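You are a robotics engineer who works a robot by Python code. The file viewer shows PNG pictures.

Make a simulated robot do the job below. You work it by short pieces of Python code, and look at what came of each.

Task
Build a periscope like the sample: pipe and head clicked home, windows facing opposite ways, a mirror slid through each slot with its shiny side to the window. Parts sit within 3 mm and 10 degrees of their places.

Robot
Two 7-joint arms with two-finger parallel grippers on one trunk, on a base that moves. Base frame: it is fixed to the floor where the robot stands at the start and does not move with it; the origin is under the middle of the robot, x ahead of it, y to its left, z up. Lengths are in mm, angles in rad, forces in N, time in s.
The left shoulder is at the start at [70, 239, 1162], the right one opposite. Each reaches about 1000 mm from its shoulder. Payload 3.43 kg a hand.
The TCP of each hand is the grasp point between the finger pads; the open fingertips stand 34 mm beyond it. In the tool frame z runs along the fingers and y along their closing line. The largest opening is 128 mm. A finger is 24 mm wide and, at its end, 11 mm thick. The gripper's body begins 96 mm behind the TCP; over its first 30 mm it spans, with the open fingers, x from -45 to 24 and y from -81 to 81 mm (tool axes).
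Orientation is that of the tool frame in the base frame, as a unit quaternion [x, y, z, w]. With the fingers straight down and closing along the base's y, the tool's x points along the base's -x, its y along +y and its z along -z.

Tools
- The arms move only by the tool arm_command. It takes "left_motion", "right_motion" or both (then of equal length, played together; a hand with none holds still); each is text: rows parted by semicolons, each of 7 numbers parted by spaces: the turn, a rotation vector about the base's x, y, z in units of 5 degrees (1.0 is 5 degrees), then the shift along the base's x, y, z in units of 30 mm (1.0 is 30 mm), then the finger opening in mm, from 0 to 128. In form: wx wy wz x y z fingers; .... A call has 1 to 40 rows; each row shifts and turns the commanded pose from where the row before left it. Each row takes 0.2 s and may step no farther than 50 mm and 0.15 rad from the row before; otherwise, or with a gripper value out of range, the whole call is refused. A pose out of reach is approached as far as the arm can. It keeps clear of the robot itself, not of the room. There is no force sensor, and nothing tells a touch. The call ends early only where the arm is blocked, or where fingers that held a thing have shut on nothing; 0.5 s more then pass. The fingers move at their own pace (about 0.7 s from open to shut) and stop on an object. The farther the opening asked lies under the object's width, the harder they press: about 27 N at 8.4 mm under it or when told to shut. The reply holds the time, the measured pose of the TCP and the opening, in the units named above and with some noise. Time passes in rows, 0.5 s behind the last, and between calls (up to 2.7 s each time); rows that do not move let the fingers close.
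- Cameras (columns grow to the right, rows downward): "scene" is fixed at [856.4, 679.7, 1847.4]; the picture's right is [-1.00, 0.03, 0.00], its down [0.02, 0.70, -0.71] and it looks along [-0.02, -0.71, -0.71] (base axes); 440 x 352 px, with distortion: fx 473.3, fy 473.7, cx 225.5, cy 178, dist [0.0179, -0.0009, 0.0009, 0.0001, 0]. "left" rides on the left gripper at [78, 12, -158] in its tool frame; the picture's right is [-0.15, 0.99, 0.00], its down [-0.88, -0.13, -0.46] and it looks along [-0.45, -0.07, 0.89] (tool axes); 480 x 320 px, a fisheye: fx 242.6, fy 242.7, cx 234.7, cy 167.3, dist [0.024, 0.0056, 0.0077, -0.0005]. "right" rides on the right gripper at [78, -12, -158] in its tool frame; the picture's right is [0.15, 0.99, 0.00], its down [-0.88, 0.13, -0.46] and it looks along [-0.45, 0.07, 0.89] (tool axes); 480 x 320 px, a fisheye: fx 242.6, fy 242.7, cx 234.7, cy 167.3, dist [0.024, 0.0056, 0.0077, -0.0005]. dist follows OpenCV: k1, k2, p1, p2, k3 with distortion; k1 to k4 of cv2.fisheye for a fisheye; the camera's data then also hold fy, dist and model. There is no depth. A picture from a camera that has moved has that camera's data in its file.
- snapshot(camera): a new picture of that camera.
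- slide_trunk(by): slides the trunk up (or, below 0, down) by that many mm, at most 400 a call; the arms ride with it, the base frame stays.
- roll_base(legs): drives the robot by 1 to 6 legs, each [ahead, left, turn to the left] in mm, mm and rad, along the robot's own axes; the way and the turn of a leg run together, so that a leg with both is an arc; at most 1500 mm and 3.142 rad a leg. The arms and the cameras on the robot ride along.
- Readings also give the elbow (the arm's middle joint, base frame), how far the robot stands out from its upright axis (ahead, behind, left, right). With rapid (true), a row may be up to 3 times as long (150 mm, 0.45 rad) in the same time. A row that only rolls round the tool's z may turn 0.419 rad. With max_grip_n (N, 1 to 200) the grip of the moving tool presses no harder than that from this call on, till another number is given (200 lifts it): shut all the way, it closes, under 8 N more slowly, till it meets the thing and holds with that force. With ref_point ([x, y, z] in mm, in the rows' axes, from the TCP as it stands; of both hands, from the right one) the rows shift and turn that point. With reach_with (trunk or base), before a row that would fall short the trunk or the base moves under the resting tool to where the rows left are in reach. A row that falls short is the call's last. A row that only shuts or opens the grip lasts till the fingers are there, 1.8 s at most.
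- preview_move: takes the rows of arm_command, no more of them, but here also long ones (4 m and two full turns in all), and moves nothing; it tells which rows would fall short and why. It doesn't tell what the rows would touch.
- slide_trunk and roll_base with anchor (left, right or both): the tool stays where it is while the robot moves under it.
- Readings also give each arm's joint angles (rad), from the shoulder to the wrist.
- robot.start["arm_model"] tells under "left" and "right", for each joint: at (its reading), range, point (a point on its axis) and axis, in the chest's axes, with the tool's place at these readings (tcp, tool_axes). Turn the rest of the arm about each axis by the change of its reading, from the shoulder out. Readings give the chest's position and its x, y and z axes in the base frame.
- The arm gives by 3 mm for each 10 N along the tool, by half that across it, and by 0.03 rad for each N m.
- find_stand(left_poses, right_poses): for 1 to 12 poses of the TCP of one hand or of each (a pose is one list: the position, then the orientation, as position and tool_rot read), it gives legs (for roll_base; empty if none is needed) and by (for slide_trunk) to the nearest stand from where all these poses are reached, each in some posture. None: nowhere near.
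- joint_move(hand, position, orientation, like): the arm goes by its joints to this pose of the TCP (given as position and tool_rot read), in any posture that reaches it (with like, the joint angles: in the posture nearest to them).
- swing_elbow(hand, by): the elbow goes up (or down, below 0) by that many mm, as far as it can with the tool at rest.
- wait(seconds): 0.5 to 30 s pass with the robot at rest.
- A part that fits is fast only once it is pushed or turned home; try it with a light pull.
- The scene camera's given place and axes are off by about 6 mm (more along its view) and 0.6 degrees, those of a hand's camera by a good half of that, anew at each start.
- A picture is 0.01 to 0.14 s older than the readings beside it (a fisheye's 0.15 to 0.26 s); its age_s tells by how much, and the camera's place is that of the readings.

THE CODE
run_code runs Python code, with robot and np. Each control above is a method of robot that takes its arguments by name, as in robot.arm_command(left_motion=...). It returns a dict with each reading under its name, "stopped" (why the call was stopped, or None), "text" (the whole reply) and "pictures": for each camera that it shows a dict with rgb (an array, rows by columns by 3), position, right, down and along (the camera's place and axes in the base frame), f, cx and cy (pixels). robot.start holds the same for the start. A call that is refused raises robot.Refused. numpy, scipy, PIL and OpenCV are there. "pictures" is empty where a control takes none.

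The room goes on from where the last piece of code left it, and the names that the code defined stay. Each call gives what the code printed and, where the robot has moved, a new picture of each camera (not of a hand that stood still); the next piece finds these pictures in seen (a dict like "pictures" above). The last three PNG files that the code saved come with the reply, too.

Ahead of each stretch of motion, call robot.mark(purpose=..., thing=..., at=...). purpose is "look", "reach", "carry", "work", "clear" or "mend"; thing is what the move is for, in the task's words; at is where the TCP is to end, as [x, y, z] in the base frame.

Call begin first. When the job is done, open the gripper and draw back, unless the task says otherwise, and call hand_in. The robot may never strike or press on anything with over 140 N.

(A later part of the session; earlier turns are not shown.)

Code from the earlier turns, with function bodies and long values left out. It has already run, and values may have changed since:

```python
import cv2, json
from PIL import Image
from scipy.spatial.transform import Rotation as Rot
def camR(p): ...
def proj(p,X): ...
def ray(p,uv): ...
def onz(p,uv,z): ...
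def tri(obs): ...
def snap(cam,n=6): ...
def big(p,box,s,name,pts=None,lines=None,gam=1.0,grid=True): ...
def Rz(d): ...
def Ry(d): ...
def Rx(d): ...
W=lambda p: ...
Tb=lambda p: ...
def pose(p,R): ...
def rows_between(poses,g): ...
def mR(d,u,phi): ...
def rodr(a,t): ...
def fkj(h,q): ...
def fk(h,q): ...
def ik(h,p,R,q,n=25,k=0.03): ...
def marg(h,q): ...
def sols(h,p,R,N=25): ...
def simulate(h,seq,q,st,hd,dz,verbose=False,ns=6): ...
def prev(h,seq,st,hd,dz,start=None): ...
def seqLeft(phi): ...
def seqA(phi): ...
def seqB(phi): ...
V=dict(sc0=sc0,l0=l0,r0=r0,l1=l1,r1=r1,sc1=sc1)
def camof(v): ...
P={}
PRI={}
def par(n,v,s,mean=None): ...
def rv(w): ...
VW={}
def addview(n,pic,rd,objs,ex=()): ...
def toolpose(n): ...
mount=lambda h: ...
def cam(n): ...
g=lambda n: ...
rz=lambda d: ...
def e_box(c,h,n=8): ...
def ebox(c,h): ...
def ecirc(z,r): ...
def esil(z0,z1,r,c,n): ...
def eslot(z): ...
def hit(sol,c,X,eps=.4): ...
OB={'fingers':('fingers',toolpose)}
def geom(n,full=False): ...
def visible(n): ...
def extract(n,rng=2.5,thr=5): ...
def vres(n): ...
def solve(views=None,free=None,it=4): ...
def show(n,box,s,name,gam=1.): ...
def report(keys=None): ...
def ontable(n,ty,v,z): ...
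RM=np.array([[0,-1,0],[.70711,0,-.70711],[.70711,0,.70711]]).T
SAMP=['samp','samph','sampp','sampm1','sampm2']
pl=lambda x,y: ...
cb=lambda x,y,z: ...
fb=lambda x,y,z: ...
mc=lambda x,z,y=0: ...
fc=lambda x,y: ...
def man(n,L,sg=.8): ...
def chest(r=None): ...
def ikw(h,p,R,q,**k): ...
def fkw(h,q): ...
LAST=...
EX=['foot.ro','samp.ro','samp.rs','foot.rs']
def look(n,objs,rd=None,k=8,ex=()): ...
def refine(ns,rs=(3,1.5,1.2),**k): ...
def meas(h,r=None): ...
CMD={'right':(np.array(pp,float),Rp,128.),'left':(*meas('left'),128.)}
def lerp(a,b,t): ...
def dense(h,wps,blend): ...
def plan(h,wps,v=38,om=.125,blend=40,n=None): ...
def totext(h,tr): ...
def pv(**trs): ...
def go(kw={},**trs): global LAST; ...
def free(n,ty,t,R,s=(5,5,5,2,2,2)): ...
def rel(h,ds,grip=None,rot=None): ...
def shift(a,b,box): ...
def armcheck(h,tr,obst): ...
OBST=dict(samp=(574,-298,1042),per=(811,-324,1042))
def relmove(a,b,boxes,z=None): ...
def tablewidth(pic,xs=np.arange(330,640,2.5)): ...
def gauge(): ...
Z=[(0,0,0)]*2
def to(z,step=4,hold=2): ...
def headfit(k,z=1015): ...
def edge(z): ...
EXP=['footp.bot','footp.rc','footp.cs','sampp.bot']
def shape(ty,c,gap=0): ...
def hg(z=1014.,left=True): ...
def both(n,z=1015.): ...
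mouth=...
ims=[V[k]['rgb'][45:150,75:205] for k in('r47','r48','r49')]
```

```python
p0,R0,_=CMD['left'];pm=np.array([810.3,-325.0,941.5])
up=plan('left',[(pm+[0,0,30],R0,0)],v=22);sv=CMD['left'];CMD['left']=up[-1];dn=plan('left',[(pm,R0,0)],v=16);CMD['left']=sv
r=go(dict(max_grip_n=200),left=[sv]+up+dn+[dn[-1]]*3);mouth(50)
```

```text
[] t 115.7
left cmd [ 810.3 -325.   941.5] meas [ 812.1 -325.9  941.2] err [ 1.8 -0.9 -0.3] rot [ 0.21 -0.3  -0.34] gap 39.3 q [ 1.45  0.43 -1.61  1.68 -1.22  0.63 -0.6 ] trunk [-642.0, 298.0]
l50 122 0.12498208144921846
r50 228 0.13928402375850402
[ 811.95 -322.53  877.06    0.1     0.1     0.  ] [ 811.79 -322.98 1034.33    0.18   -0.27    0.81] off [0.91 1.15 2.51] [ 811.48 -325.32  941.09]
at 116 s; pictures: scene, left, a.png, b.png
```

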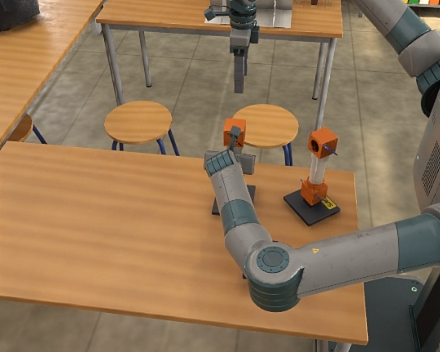

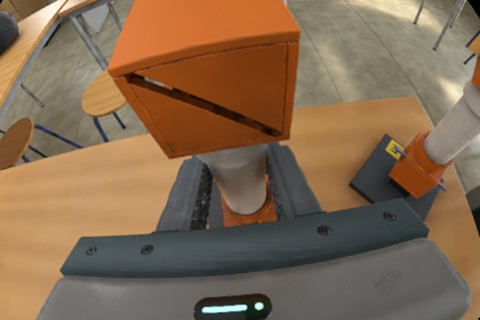

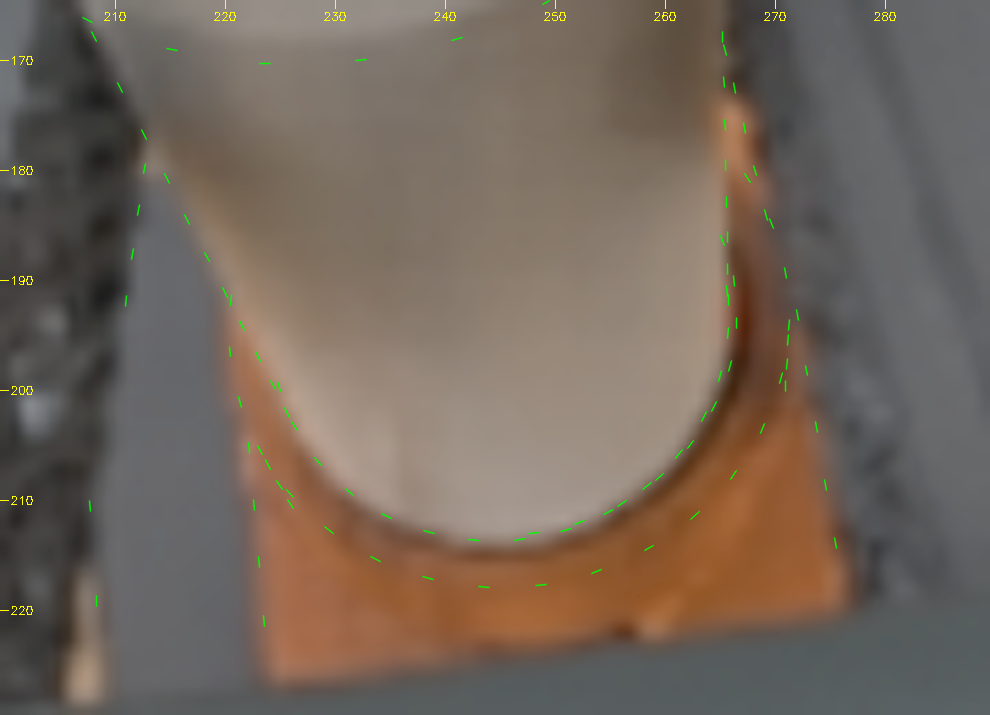

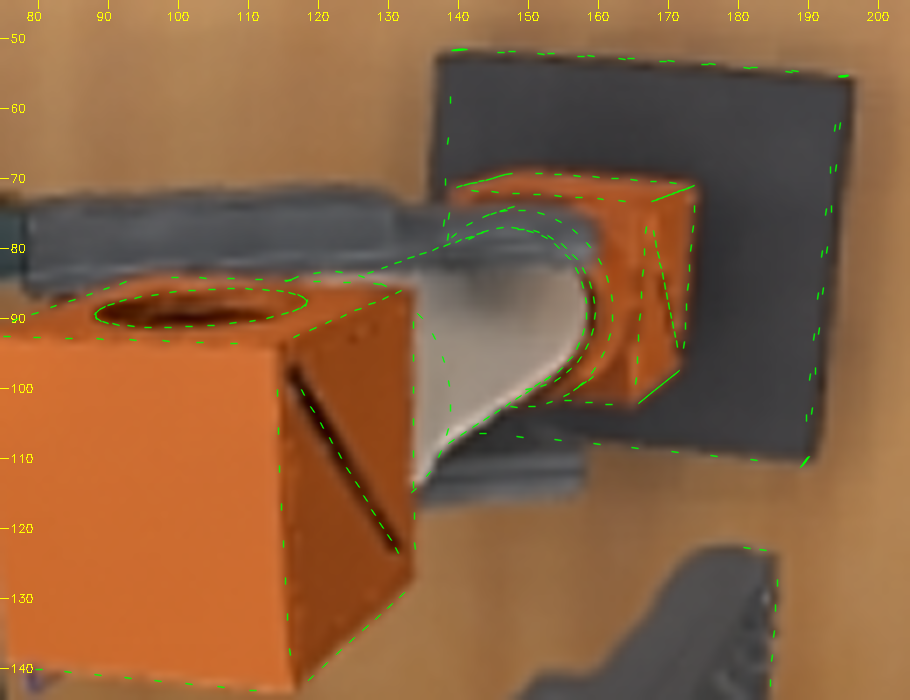

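```python
r=go(left=rel('left',[(-.8,-.5,-.5),(0,0,-1.5),(0,0,-2),(0,0,-3)]))
if meas('left')[0][2]-CMD['left'][0][2]<3:
    r=go(left=rel('left',[(0,0,-4),(0,0,-5),(0,0,-5),(-.1,-.6,-4),(-.1,-.7,-3),(-.1,-.7,-3)]+Z*4));hg()
    both(51,1013.5);zs0=meas('left')[0][2]
```

```text
[] t 117.0
left cmd [ 809.5 -325.5  934.5] meas [ 810.9 -326.6  934.1] err [ 1.4 -1.1 -0.4] rot [ 0.29 -0.23 -0.38] gap 39.3 q [ 1.44  0.43 -1.62  1.67 -1.23  0.62 -0.6 ] trunk [-642.0, 298.0]
[] t 119.9
left cmd [ 809.2 -327.5  910.5] meas [ 810.7 -325.8  919.8] err [1.5 1.7 9.3] rot [-0.01 -0.28 -0.35] gap 39.3 q [ 1.43  0.42 -1.63  1.66 -1.22  0.61 -0.63] trunk [-642.0, 298.0]
r51 186 0.14904619552498194
    r51 [ 811.08 -322.73 1011.84   -0.13   -0.98    0.38] head shift px [ 0.   -0.38] in hand [-27.78   2.98]
l51 102 0.1233718377859622
r51 187 0.15897818522692578
51 [ 810.94 -323.08 1012.65   -0.03   -0.26    0.77] tcp [ 810.67 -325.74  919.41] [ 0.28  2.66 93.23]
at 120 s; pictures: scene, left
```

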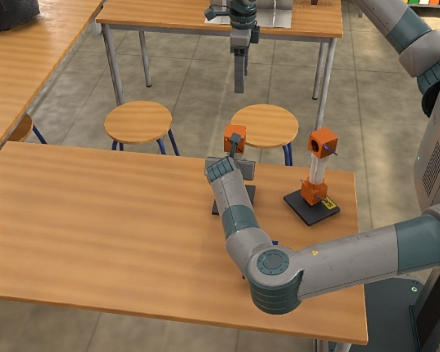

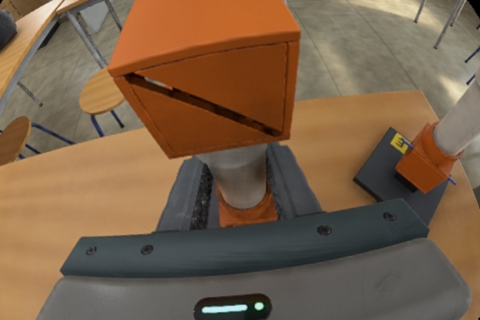

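```python
r=go(left=rel('left',[(.2,.7,3),(.2,.6,3),(.1,.5,2.5)]))
r=go(dict(max_grip_n=2.5),left=rel('left',[(0,0,0)]*2+[(0,0,1),(0,0,1),(0,0,1)]+Z+[(0,0,0)]));hg()
print('in hand',shift(V['l51'],V['l52'],(150,100,300,170)))
r=go(left=rel('left',[(0,0,1.5),(0,0,1.5)]+Z+[(0,0,0)]));hg()
print('in hand',shift(V['l51'],V['l53'],(150,100,300,170)))
both(52,1013.5);both(53,P['hx'][2]+1)
```

```text
[] t 120.8
left cmd [ 809.7 -325.7  919. ] meas [ 810.7 -325.8  919.8] err [ 1.  -0.1  0.8] rot [ 0.14 -0.22 -0.37] gap 39.3 q [ 1.43  0.42 -1.63  1.66 -1.22  0.6  -0.63] trunk [-642.0, 298.0]
[] t 122.4
left cmd [ 809.7 -325.7  922. ] meas [ 809.8 -326.3  920.7] err [ 0.1 -0.6 -1.3] rot [ 0.26 -0.12  0.03] gap 39.8 q [ 1.43  0.42 -1.64  1.67 -1.22  0.6  -0.61] trunk [-642.0, 298.0]
r52 184 0.1276429234795372
    r52 [ 811.09 -322.47 1011.98   -0.32   -1.05    0.48] head shift px [-0.27 -0.03] in hand [-22.28  -6.67]
in hand [0.61 1.95]
[] t 123.5
left cmd [ 809.7 -325.7  925. ] meas [ 811.6 -326.6  925.2] err [ 1.9 -0.9  0.2] rot [ 0.23 -0.01 -0.13] gap 39.8 q [ 1.44  0.42 -1.63  1.67 -1.22  0.61 -0.61] trunk [-642.0, 298.0]
r53 181 0.12238837387014816
    r53 [ 811.2  -322.46 1011.83   -0.4    -1.23    0.39] head shift px [-0.36 -0.08] in hand [ 6.84 26.27]
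in hand [1.03 6.66]
l52 101 0.11839531147210279
r52 185 0.137953681946227
52 [ 811.01 -323.06 1013.02   -0.04   -0.26    0.73] tcp [ 810.77 -325.6   921.64] [ 0.24  2.54 91.38]
l53 107 0.11670781040797344
r53 182 0.1293294246524898
53 [ 810.97 -323.04 1012.69    0.05   -0.2     0.71] tcp [ 810.66 -325.65  924.89] [ 0.31  2.61 87.79]
at 124 s; pictures: scene, left
```

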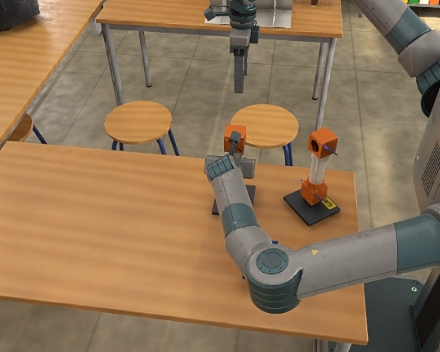

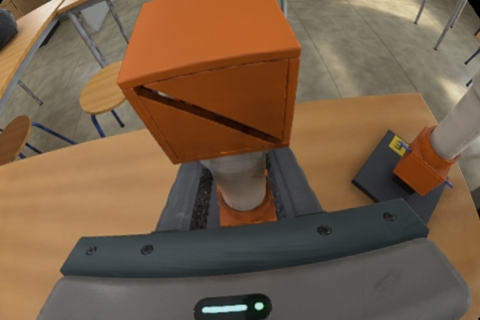

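```python
r=go(dict(max_grip_n=4.5),left=rel('left',[(0,0,0),(0,0,1),(0,0,1.5),(0,0,1)]+Z+[(0,0,0)]));hg()
print('in hand',shift(V['l53'],V['l54'],(150,100,300,175)))
both(54,1013.5)
k='r54';print(k,'head',shift(V['r40'],V[k],(90,95,130,145)),'foot',shift(V['r40'],V[k],(170,48,202,116)),'samp',shift(V['r40'],V[k],(186,160,208,200)))
```

```text
[] t 125.0
left cmd [ 809.7 -325.7  928.5] meas [ 811.9 -325.5  928.9] err [2.2 0.2 0.4] rot [ 0.26 -0.12  0.03] gap 39.8 q [ 1.44  0.42 -1.63  1.67 -1.22  0.61 -0.61] trunk [-642.0, 298.0]
r54 183 0.1298115527274196
    r54 [ 811.24 -322.54 1011.96   -0.35   -1.25    0.4 ] head shift px [-0.32 -0.1 ] in hand [ 6.34 31.45]
in hand [0.49 4.11]
l54 104 0.11318249352769896
r54 183 0.1277371343868068
54 [ 811.12 -323.01 1012.83    0.05   -0.33    0.68] tcp [ 810.79 -325.78  928.17] [ 0.33  2.77 84.66]
r54 head [-0.43 -0.34] foot [-0.11 -0.24] samp [-0.12 -0.12]
at 125 s; pictures: scene, left
```

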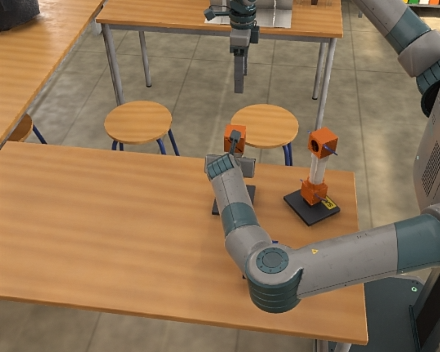

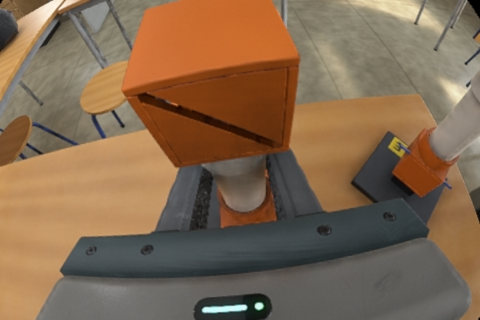

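```python
par('smu',[0,0],3)
for k,zz,i in(('sampm1','zc',0),('sampm2','zh',1)): OB[k]=('mirror',lambda v,zz=zz,i=i:(np.array([*P['samp'][:2],g('zt')+g(zz)])+rz(P['samp'][2])@[.7071*P['smu'][i],P['smo'][i],.7071*P['smu'][i]],rz(P['samp'][2])@RM))
for k in list(VW):
    if k not in('sc0','l0','r0','l1','r1','r2','r3','l3','r4','r8','r15','r17','l40','r40','sc40'): VW.pop(k);P.pop('v'+k,None)
for k in list(P):
    if k in OB and not any(o.startswith(k) for v in VW.values() for o in v['objs']): P.pop(k)
free('hf','head',[811.1,-323,1012.8],rz(P['foot'][2]+.7))
addview('l54',V['l54'],LAST,['foot','footp','hf','samp','fingers'],EX+['footp','foot.plate','samp.r','foot.ri'])
addview('r54',V['r54'],LAST,['foot','footp','hf','fingers'],EX+['footp',(70,70,170,85),(135,105,170,120),'foot.ri'])
for x in (2,1.2,1.2):
    for n in VW: extract(n,x)
    solve(it=2)
report(['zt','c','ch','zc','zs','zh','foot','hf','h40','cleft','cright','fin','m1','m2','ml','mw','mt','mz','smo','smu'])
# rectify the slot face
def rect(n,t,R,y,name,half=32,s=14,gam=.7):
    C=cam(n);a=np.arange(-half*s,half*s)/s;xx,zz=np.meshgrid(-a,-a);X=t+np.c_[xx.ravel(),0*xx.ravel()+y,zz.ravel()]@R.T
    q=proj(C,X).reshape(*xx.shape,2).astype(np.float32);im=cv2.remap(C['rgb'],q[...,0],q[...,1],cv2.INTER_CUBIC);im=(255*(im/255.)**gam).astype(np.uint8)
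    for v in range(-30,31,3):
        for w in range(-30,31,3): cv2.circle(im,(int((half-v)*s),int((half-w)*s)),1,(0,255,0) if v!=w else (255,255,0),-1)
    Image.fromarray(im).save(name)
rect('l54',*OB['hf'][1](0),g('c'),'a.png');rect('l3',*(lambda t,R:(t+[0,0,g('zc')],R))(*OB['foot'][1](0)),g('c'),'b.png')
show('r1',(345,70,480,195),8,'c.png')
```

```text
zt [763.12] [0.69]
c [26.85] [0.03]
ch [26.58] [0.06]
zc [65.11] [0.24]
zs [111.35] [0.28]
zh [250.65] [0.36]
foot [ 811.14 -323.32   -9.81] [0.23, 0.24, 0.07]
hf [ 811.21 -323.01 1012.64   -1.48   -0.64    0.11] [0.29, 0.34, 0.65, 0.22, 0.22, 0.22]
h40 [ 810.81 -323.06 1013.49   -0.12   -0.34   -0.27] [0.25, 0.3, 0.62, 0.18, 0.19, 0.19]
cleft [-1.   -3.11 -0.96 -0.36 -0.57  0.23] [0.28, 0.18, 0.62, 0.05, 0.05, 0.05]
cright [-4.25  1.72  2.05 -0.38 -0.14  0.14] [0.26, 0.15, 0.61, 0.04, 0.04, 0.04]
fin [ 0.26  0.47 33.44 11.65] [0.23, 0.07, 0.61, 0.05]
m1 [ 743.52 -119.01   -9.67   -0.52] [0.32, 0.35, 0.22, 0.29]
m2 [758.56 -30.79  -9.51  -0.66] [0.35, 0.42, 0.27, 0.4]
ml [42.46] [0.11]
mw [29.73] [0.23]
mt [1.62] [0.09]
mz [34.3] [0.43]
smo [-0.2  -0.24] [0.19, 0.19]
smu [ 0.33 -0.53] [0.38, 0.38]
at 125 s; pictures: a.png, b.png, c.png
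```

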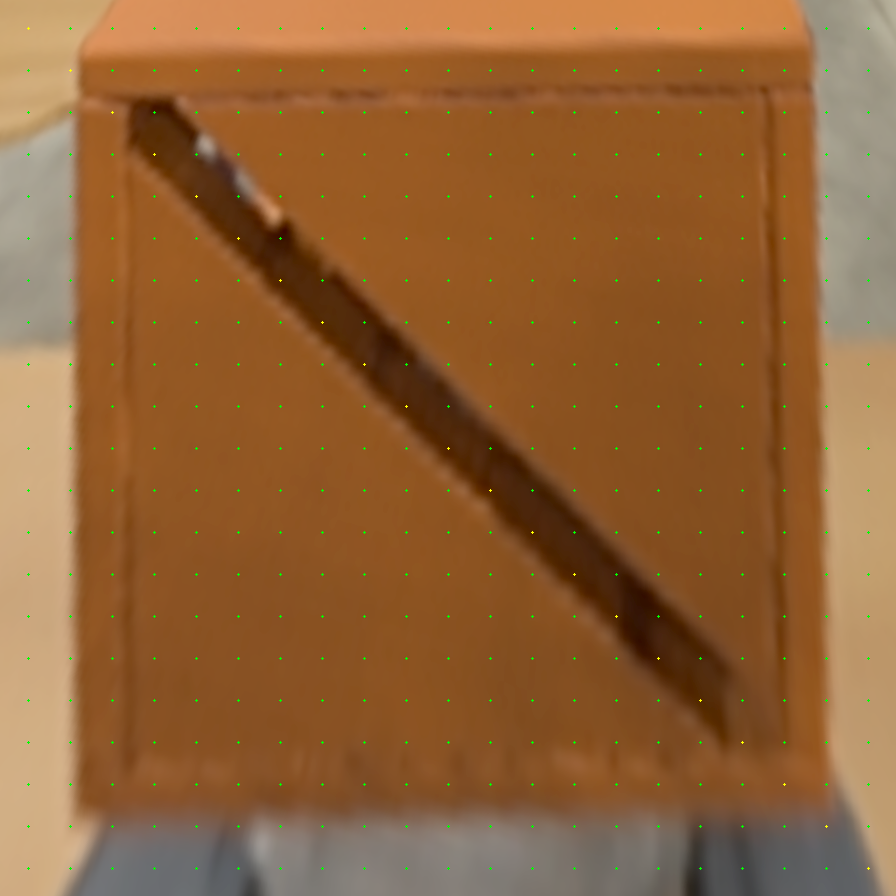

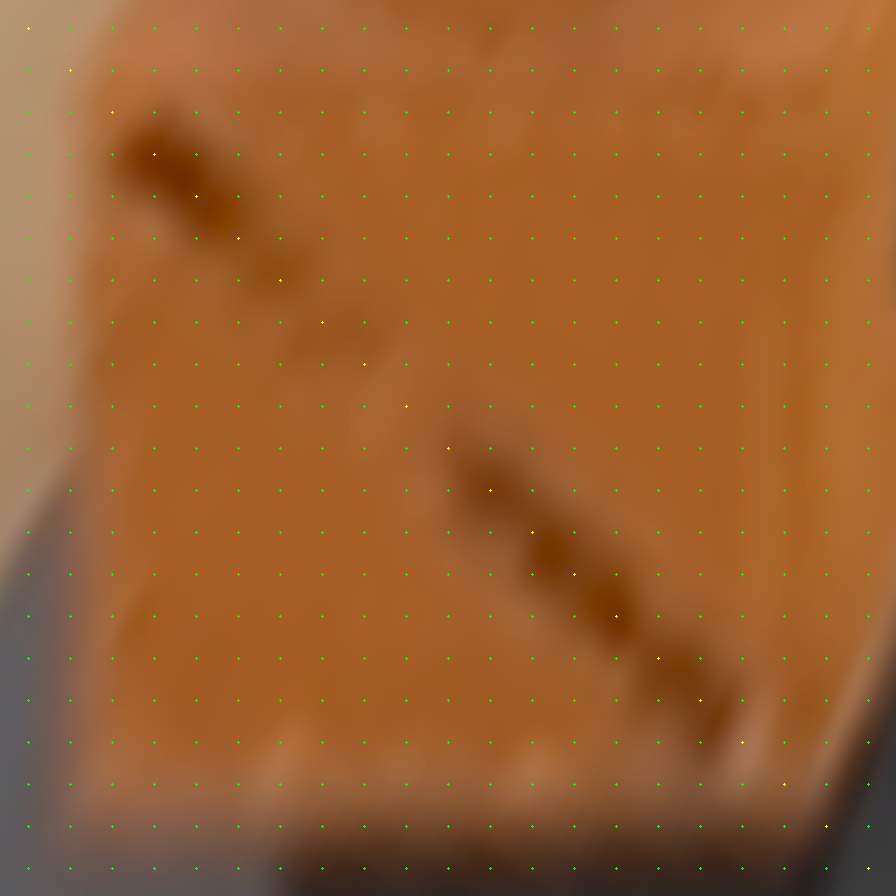

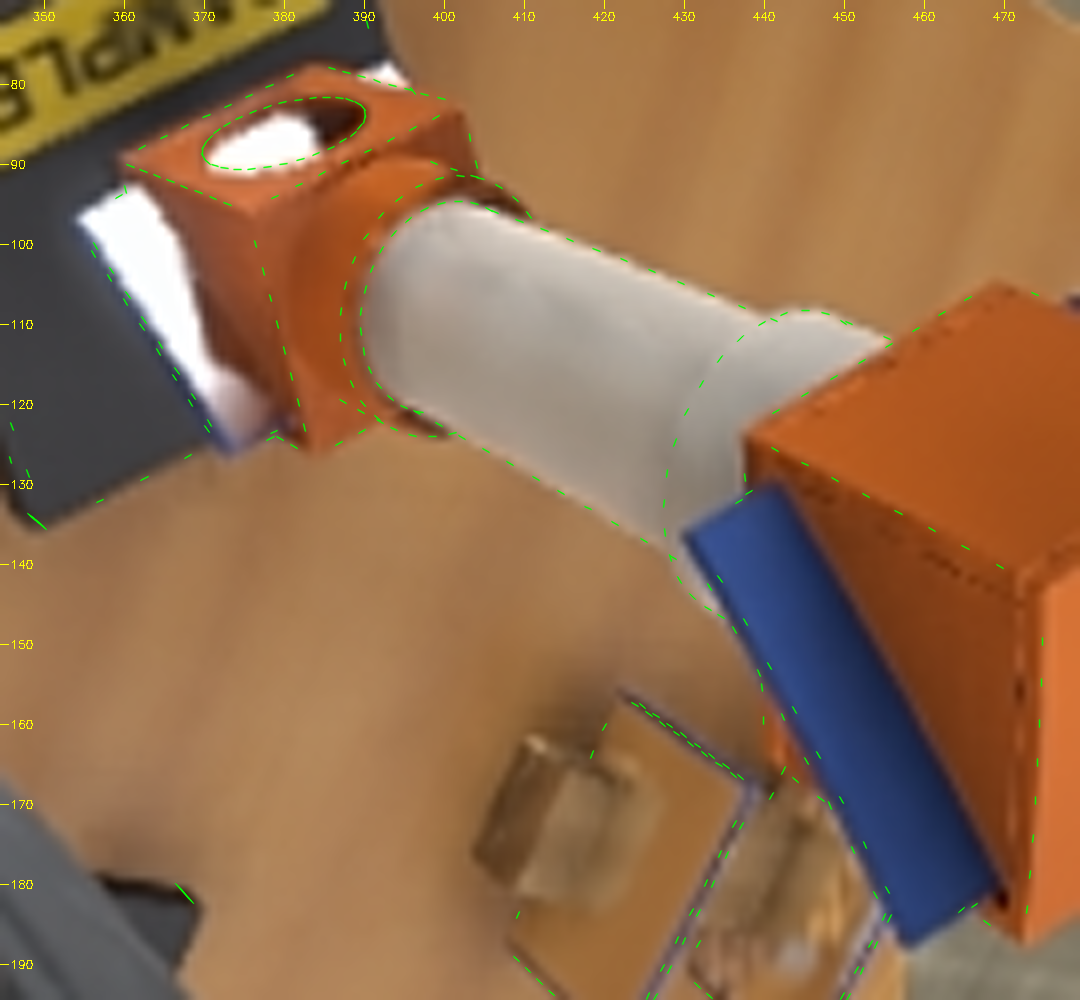

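```python
free('hf','head',[811.1,-323,1012.8],rz(-9.3),(1,1,1,.2,.2,1));P['vl54'][:]=0;PRI['vl54'][1][:3]=2
refine(['l54','r54'],rs=(6,3,1.5,1.2),views=['l54','r54'],free=['hf','vl54','vr54']);solve(it=2)
report(['zt','c','ch','zc','zh','foot','hf','cleft','fin','m1','m2','ml','mw','mt','mz'])
rect('l54',*OB['hf'][1](0),g('c'),'a.png')
PHI=32;s_,c_=np.sin(np.radians(PHI)),np.cos(np.radians(PHI))
OFFD=42.4-13.3+12*c_+34*s_;OFFU=16
def grasp(m,sg):
    t,R=OB[m][1](0);d=sg*R[:,0];u=R[:,2];return t-d*OFFD+u*OFFU,mR(d,u,PHI),d
def slotpose(t,R,out):
    d=-R[:,1];u=R@[.70711,0,.70711];return t-d*(OFFD+out)+u*OFFU,mR(d,u,PHI)
def footc(): t,R=OB['foot'][1](0);return t+[0,0,g('zc')],R
g1,G1,d1=grasp('m1',1);g2,G2,d2=grasp('m2',-1);print(g1,g2,OFFD)
p0,R0,_=CMD['left'];back=p0-R0[:,2]*75
wl=[(back,R0,66),(g1+d1*38+[0,0,85],G1,32),(g1+d1*8+[0,0,35],G1,30),(g1,G1,30)]
seq=[CMD['left'][:2]]+[w[:2] for w in wl]+[(g1+[0,0,45],G1),slotpose(*footc(),80),slotpose(*footc(),0),slotpose(*footc(),40),(g2+[0,0,70],G2),(g2,G2),(g2+[0,0,50],G2),slotpose(*OB['hf'][1](0),80),slotpose(*OB['hf'][1](0),0)]
print(robot.preview_move(left_motion=rows_between(seq,30))['text']);print([np.round(s[0]) for s in seq])
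tl=plan('left',wl,blend=[30,40,15]);armcheck('left',tl,OBST);pv(left=tl)
```

```text
l54 104 0.12680516284287452
r54 183 0.12213939200463353
zt [763.14] [0.68]
c [26.84] [0.03]
ch [26.59] [0.06]
zc [65.05] [0.24]
zh [250.6] [0.36]
foot [ 811.1  -323.3    -9.81] [0.23, 0.24, 0.07]
hf [ 811.07 -322.87 1012.8    -0.01   -0.13   -0.01] [0.3, 0.34, 0.62, 0.11, 0.14, 0.19]
cleft [-1.03 -3.16 -1.06 -0.38 -0.55  0.22] [0.27, 0.18, 0.63, 0.05, 0.05, 0.05]
fin [ 0.29  0.47 33.43 11.65] [0.23, 0.07, 0.61, 0.05]
m1 [ 743.48 -118.98   -9.67   -0.53] [0.32, 0.35, 0.22, 0.29]
m2 [758.52 -30.75  -9.5   -0.67] [0.35, 0.42, 0.27, 0.4]
ml [42.46] [0.11]
mw [29.73] [0.23]
mt [1.62] [0.09]
mz [34.26] [0.43]
[ 687.03 -109.21  813.41] [815.06 -40.02 813.41] 57.29383213780608
every row is in reach
[array([ 810., -326.,  928.]), array([ 820., -266.,  972.]), array([ 724., -116.,  898.]), array([ 695., -111.,  848.]), array([ 687., -109.,  813.]), array([ 687., -109.,  858.]), array([ 846., -190.,  840.]), array([ 832., -269.,  840.]), array([ 839., -229.,  840.]), array([815., -40., 883.]), array([815., -40., 813.]), array([815., -40., 863.]), array([ 844., -189., 1024.]), array([ 831., -268., 1024.])]
{'samp': 210, 'per': 202} [ 1.34  0.43 -1.9   2.45 -2.53  1.73  2.05] [ 745.  195. 1061.] 0.0
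every row is in reach
at 125 s; pictures: scene, a.png
```

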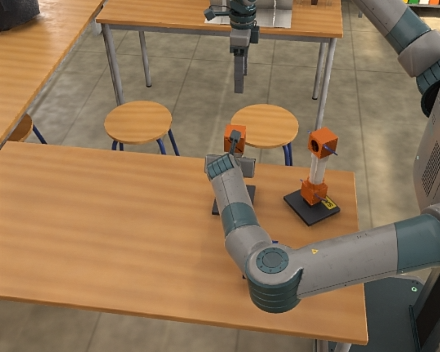

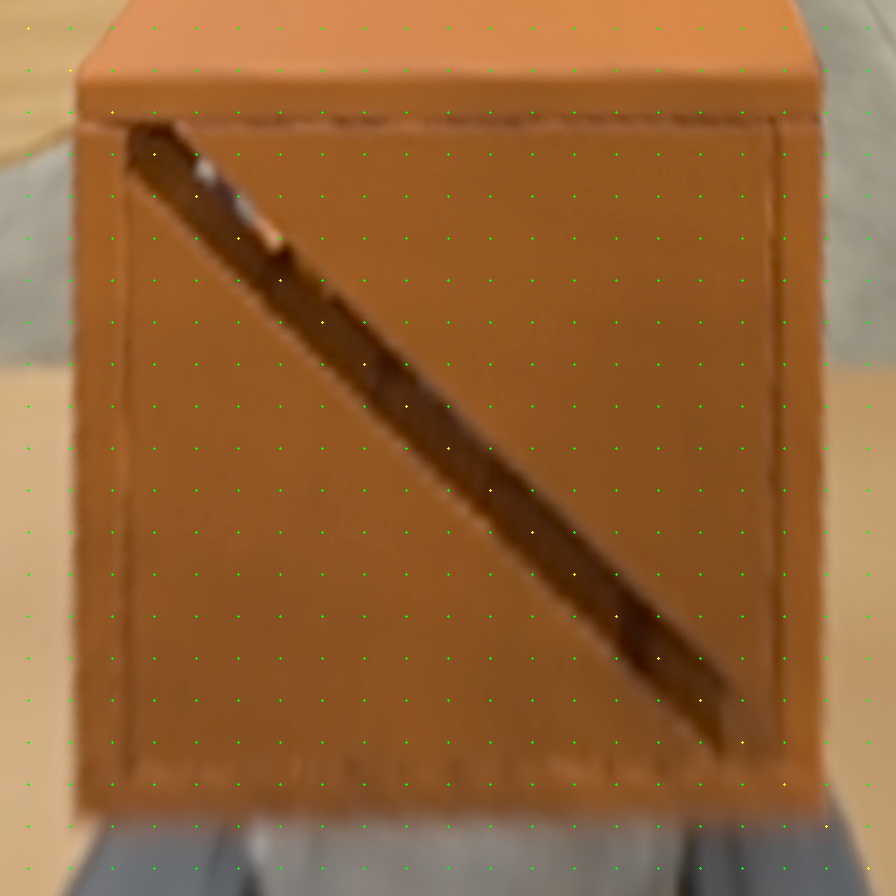

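```python
robot.mark(purpose='clear',thing='pipe',at=list(map(float,back)))
r=go(dict(max_grip_n=200),left=rel('left',[(0,0,0)],grip=66))
robot.mark(purpose='reach',thing='mirror',at=list(map(float,g1)))
tl=plan('left',wl,blend=[30,40,15],v=32);r=go(left=tl+[tl[-1]]*3)
look('l55',['m1','m2','rack','foot'],k=10)
refine(['l55'],rs=(3,1.5,1.2),views=['l55'],free=['vl55'])
t,R=toolpose('l55');print(P['vl55'],t-g1,Rot.from_matrix(R@G1.T).as_rotvec(degrees=True))
show('l55',(100,30,300,220),5,'a.png',.8);big(V['l55'],(190,45,280,175),8,'b.png',gam=.8)
```

```text
[] t 126.2
left cmd [ 809.7 -325.7  928.5] meas [ 811.3 -325.8  929.7] err [ 1.6 -0.1  1.2] rot [ 0.26 -0.12  0.03] gap 65.7 q [ 1.44  0.42 -1.63  1.67 -1.22  0.61 -0.61] trunk [-642.0, 298.0]
[] t 130.8
left cmd [ 687.03 -109.21  813.41] meas [ 688.2 -109.5  814.1] err [ 1.17 -0.29  0.69] rot [ 0.25  0.01 -0.19] gap 31.8 q [ 1.32  0.44 -1.86  2.46 -2.53  1.76  2.02] trunk [-642.0, 298.0]
l55 128 0.19353560904203687
[ 0.61  0.39 -0.06  0.03 -0.06 -0.02] [0.87 0.41 2.01] [ 0.27 -0.04 -0.1 ]
at 131 s; pictures: scene, left, a.png, b.png
```

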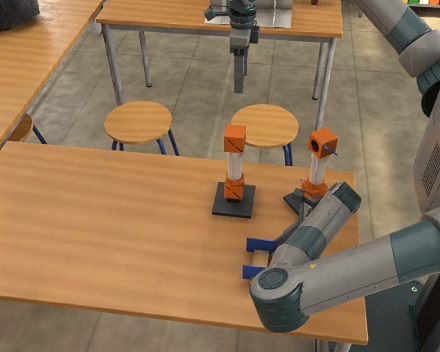

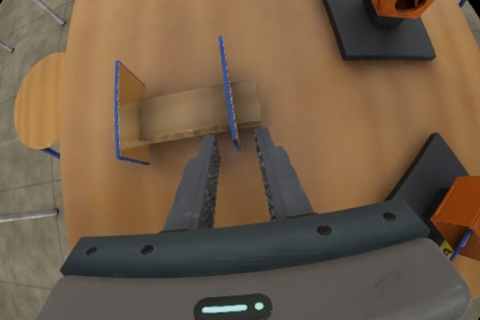

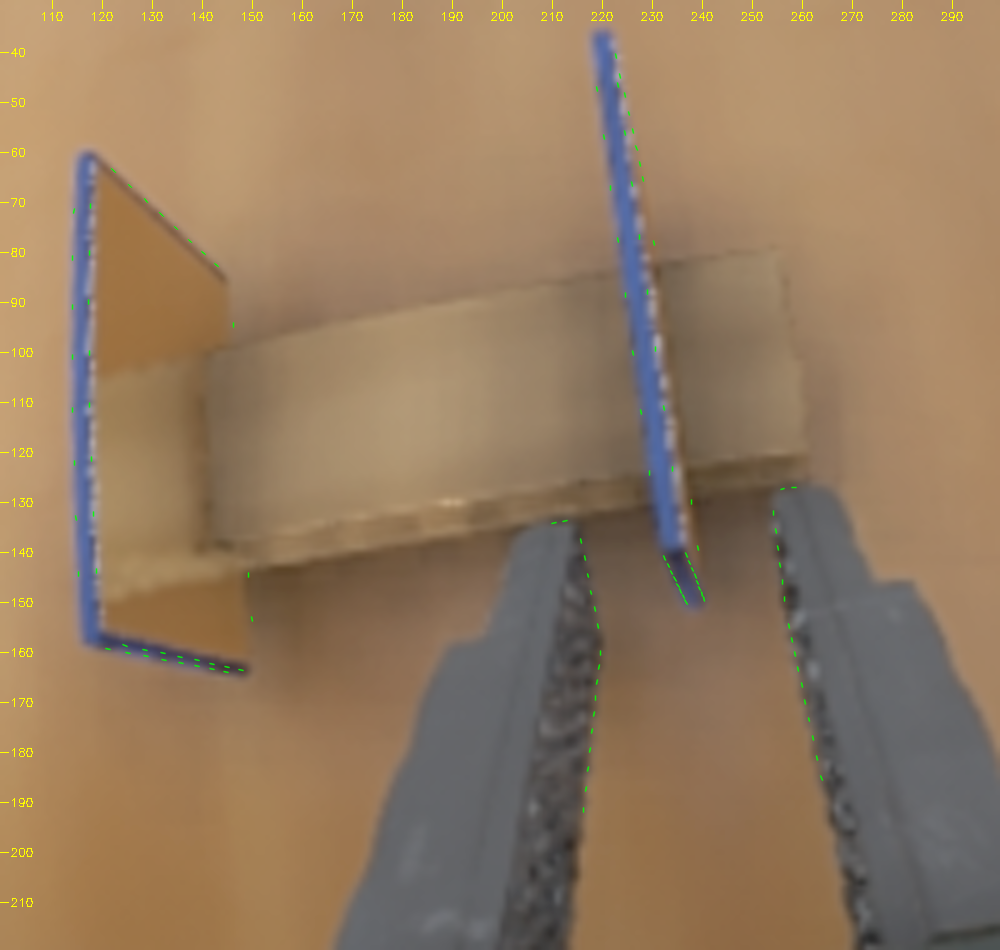

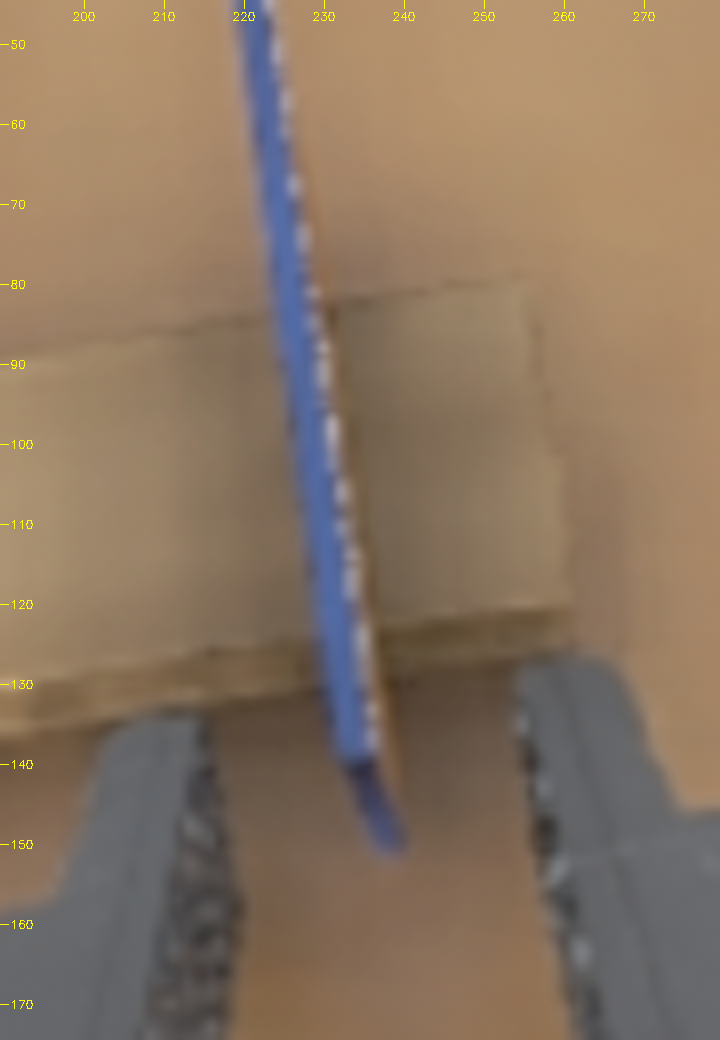

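```python
man('l55',[('m1',mc(1,1),(219.9,35.6)),('m1',mc(-1,1),(234.0,139.3)),('m1',mc(-1,-1),(238.6,151)),('m2',mc(1,1),(117.0,59.8)),('m2',mc(-1,1),(118.3,158.2)),('m2',mc(-1,-1,-1),(149.8,164))],.4)
extract('l55',1.2);solve(it=3)
report(['cleft','fin','m1','m2','ml','mw','mt','mz','zt'])
t,R=toolpose('l55');tm,Rm=OB['m1'][1](0);print('tcp in mirror',Rm.T@(t-tm),'corner',Rm.T@(t+R@[12,0,34]-tm),Rot.from_matrix(R@grasp('m1',1)[1].T).as_rotvec(degrees=True))
```

```text
cleft [-1.03 -3.12 -0.87 -0.36 -0.55  0.22] [0.27, 0.17, 0.6, 0.05, 0.05, 0.04]
fin [ 0.33  0.44 33.49 11.64] [0.22, 0.06, 0.59, 0.05]
m1 [ 743.33 -118.99   -9.66   -0.26] [0.29, 0.31, 0.14, 0.21]
m2 [758.43 -30.65  -9.7   -0.12] [0.32, 0.38, 0.17, 0.27]
ml [42.57] [0.09]
mw [29.6] [0.21]
mt [1.57] [0.07]
mz [34.27] [0.39]
zt [763.15] [0.64]
tcp in mirror [-56.58   0.53  18.06] corner [-28.4    0.48  -4.43] [-0.01  0.04 -0.09]
at 131 s; pictures: none, as the robot has not moved
```

```python
r=go(left=rel('left',[Rm@[-.4,-.5,-1.5],(0,0,0),(0,0,0)],grip=[16,0,0]))
p0,R0,_=CMD['left']
a1=slotpose(*footc(),100);a2=slotpose(*footc(),76)
tl=plan('left',[(p0+[0,0,42],R0,0),(a1[0]+[0,0,8],a1[1],0),(a2[0]-[1,0,.5],a2[1],0)],blend=[14,18],v=25,om=.11)
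tl=tl+[tl[-1]]*3
t=robot.preview_move(left_motion=totext('left',tl))['text'];print(t,len(tl),[np.round(a[0]-p0,1) for a in tl[:4]])
if 'short' not in t and 1.5<r['left_finger_gap']<4.5:
    robot.mark(purpose='carry',thing='mirror',at=list(map(float,slotpose(*footc(),0)[0])))
    r=go(left=tl)
```

```text
[] t 131.7
left cmd [ 686.55 -109.64  811.91] meas [ 686.7 -109.4  814.5] err [0.15 0.24 2.59] rot [ 0.28 -0.24  0.05] gap 2.0 q [ 1.32  0.44 -1.87  2.46 -2.53  1.76  2.02] trunk [-642.0, 298.0]
every row is in reach 24 [array([0. , 0. , 7.9]), array([ 0. ,  0. , 23.7]), array([ 6.2, -2.3, 40.4]), array([16.1, -6. , 41.4])]
[] t 136.8
left cmd [ 843.96 -193.93  838.86] meas [ 844.8 -194.2  838.6] err [ 0.84 -0.27 -0.26] rot [ 0.39 -0.07  0.02] gap 2.0 q [ 1.31  0.27 -1.54  0.92 -0.85  1.61 -0.76] trunk [-642.0, 298.0]
at 137 s; pictures: scene, left
```

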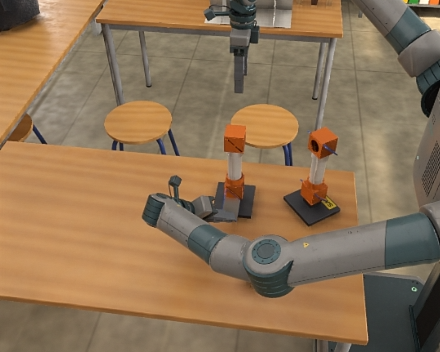

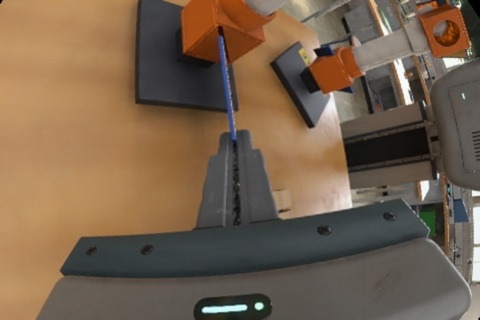

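```python
look('l56',['foot','footp']+SAMP,ex=['footp.bot','sampp.bot',(214,22,240,145)],k=12);look('r56',['foot','footp','hf'],ex=EXP);V['sc56']=snap('scene',8)
refine(['l56','r56'],rs=(3,1.5,1.2),views=['l56','r56'],free=['vl56','vr56'])
t,R=toolpose('l56');print(P['vl56'],t-a2[0],Rot.from_matrix(R@a2[1].T).as_rotvec(degrees=True))
big(V['l56'],(170,0,280,150),7,'a.png',gam=.7);show('l56',(175,0,270,75),12,'b.png',.7);big(V['r56'],(50,10,210,150),7,'c.png',gam=.8)
```

```text
l56 297 0.26420634938300214
r56 261 0.16721671901146648
[ 0.68 -0.41  0.29  0.   -0.03  0.03] [ 0.96 -0.03  0.24] [ 0.4  -0.14  0.02]
at 137 s; pictures: a.png, b.png, c.png
```

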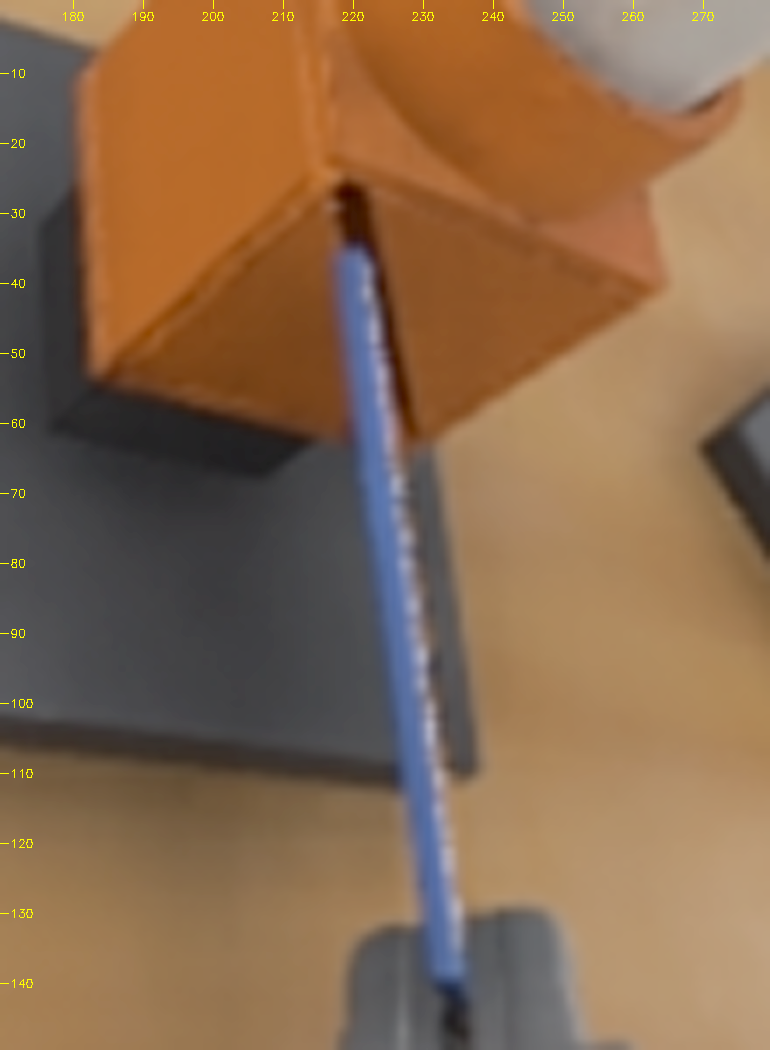

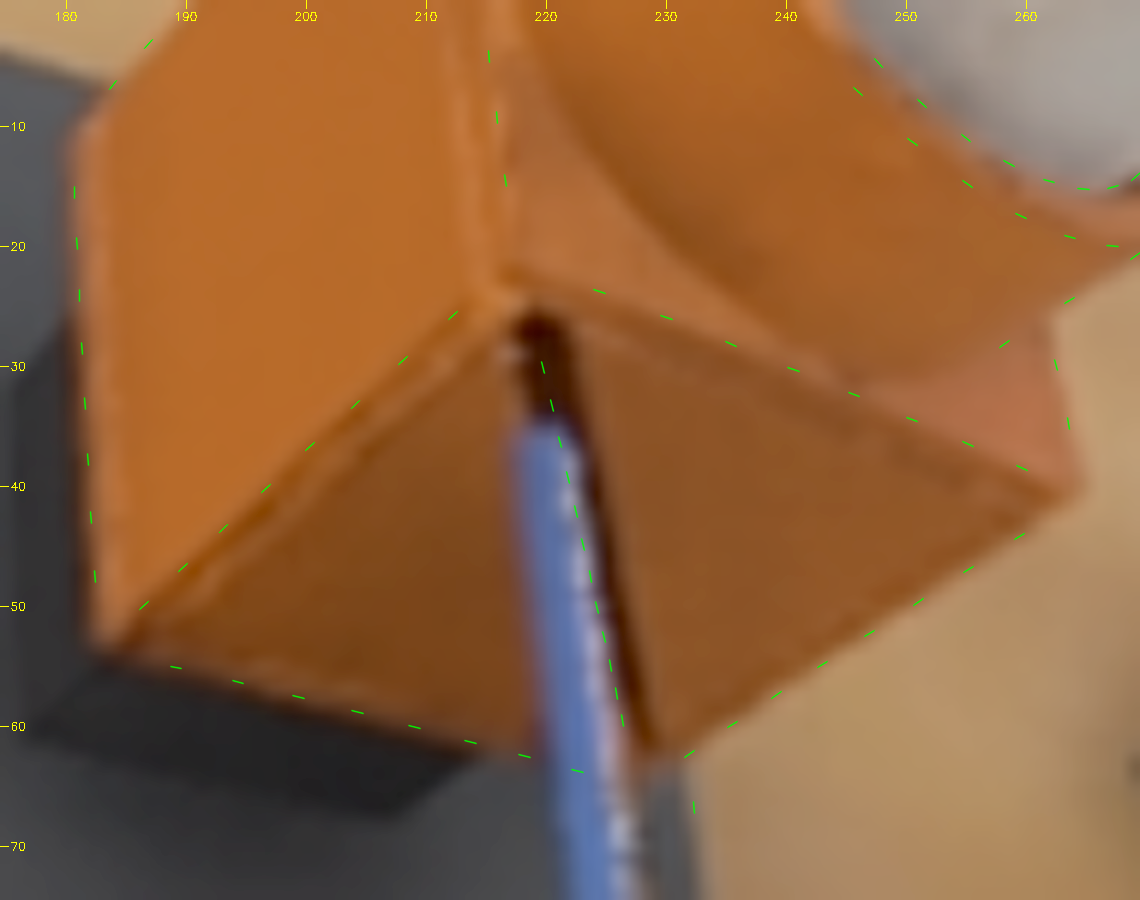

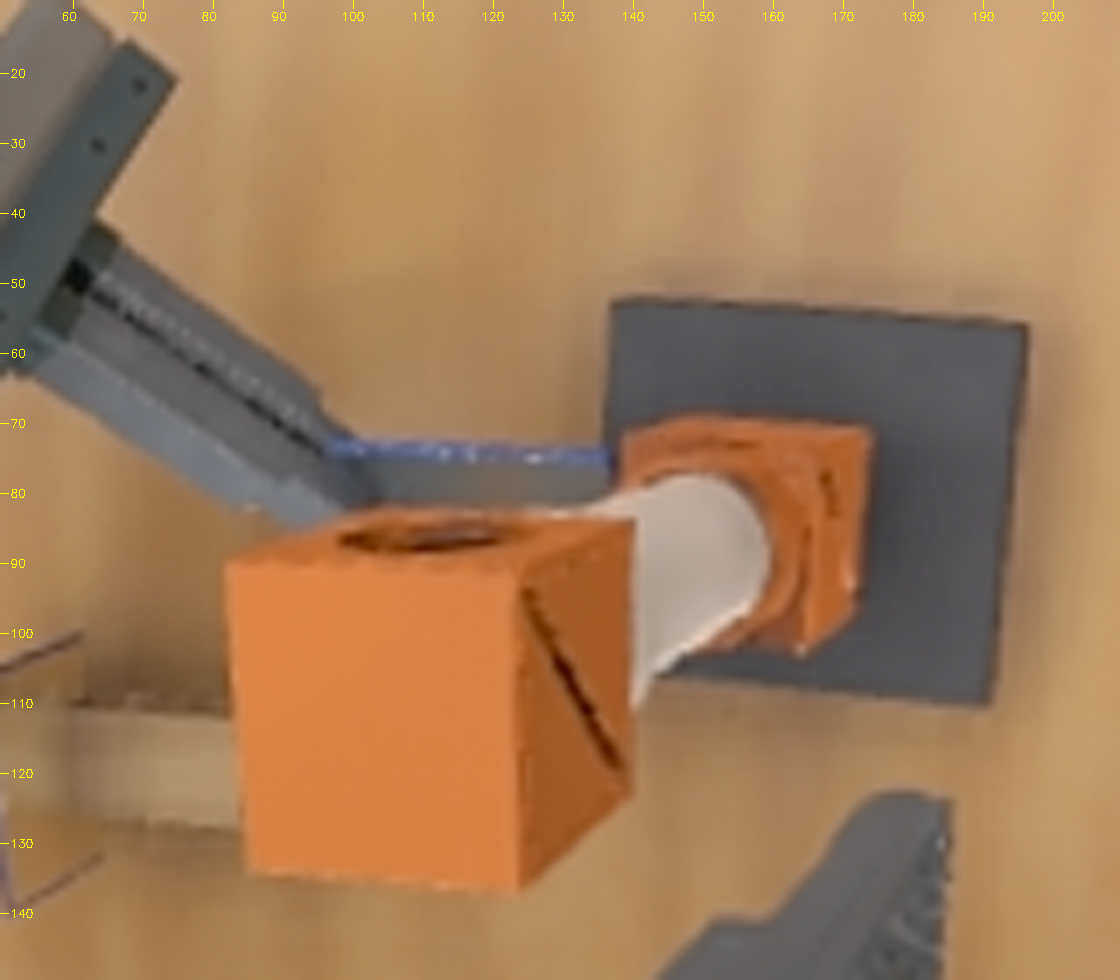

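```python
RT=mR((1,0,0),(0,0,1),PHI)  # tool axes in mirror frame (x=d,z=u)
def inhand(name,v):
    par(name,v,[.5,.25,.8,.3,.5,.3])
    def f(vw):
        t,R=toolpose('l'+vw.lstrip('lrsc'));M=R@RT.T@rv(P[name][3:]);return t-M@P[name][:3],M
    OB[name]=('mirror',f)
inhand('ma',[-56.9,0,16.8,0,0,0])
def slotframe(t,R):
    d=-R[:,1];u=R@[.70711,0,.70711];return t,np.array([d,np.cross(u,d),u]).T
def slotoff(name,vw,tR):
    t,R=slotframe(*tR);tm,M=OB[name][1](vw)
    o={k:R.T@(tm+M@np.array(x)-t)-[0,0,x[2]] for k,x in dict(top=[g('ml'),0,30],bot=[g('ml'),0,-30],mid=[0,0,0]).items()}
    w=Rot.from_matrix(R.T@M).as_rotvec(degrees=True);print('in slot frame (d,n,u):',o,'rot',w);return o,w,R
VW['l56']['objs'].append('ma');VW['l56']['ex']=EX+['footp.bot','sampp.bot'];VW['r56']['objs'].append('ma');VW['r56']['dep']=['l56'];VW['r56']['ex']+=[(50,10,104,86)]
man('l56',[('ma',mc(1,1),(220.1,34.6)),('ma',mc(-1,1),(233.3,139.3))],.4)
refine(['l56','r56'],rs=(1.5,1.2),views=['l56','r56'],free=['vl56','vr56','ma']);report(['ma','vl56'])
o,w,RS=slotoff('ma','l56',footc())
def showslot(n,tR,name,box,s,fn):
    C=cam(n);t,R=slotframe(*tR);tm,M=OB[name][1](n)
    L=[proj(C,t+np.linspace([-g('c'),y,30.3],[-g('c'),y,-30.3],8)@R.T) for y in(-2.2,2.2)]+[proj(C,tm+np.array([[20,-1.5,30],[g('ml'),-1.5,30],[g('ml'),1.5,30],[20,1.5,30]])@M.T)]
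    big(C,box,s,'t.png',gam=.7);a=np.array(Image.open('t.png'));big(C,box,s,'t.png',gam=.7,lines=L);Image.fromarray(np.concatenate([a,np.array(Image.open('t.png'))],1)).save(fn)
    import os;os.remove('t.png')
showslot('l56',footc(),'ma',(205,15,245,75),14,'a.png');show('r56',(90,55,180,110),11,'b.png')
```

```text
l56 342 0.25308949185719937
r56 259 0.16244954875680964
ma [-56.51  -0.05  17.07   0.78  -0.24  -0.15] [0.25, 0.14, 0.57, 0.19, 0.36, 0.12]
vl56 [ 0.7  -0.42  0.27  0.   -0.02  0.02] [0.14, 0.23, 0.29, 0.04, 0.04, 0.04]
in slot frame (d,n,u): {'top': array([-34.33,   0.65,  -0.3 ]), 'bot': array([-34.37,   1.53,  -0.29]), 'mid': array([-76.92,   0.97,  -0.26])} rot [0.84 0.04 0.16]
at 137 s; pictures: a.png, b.png
```

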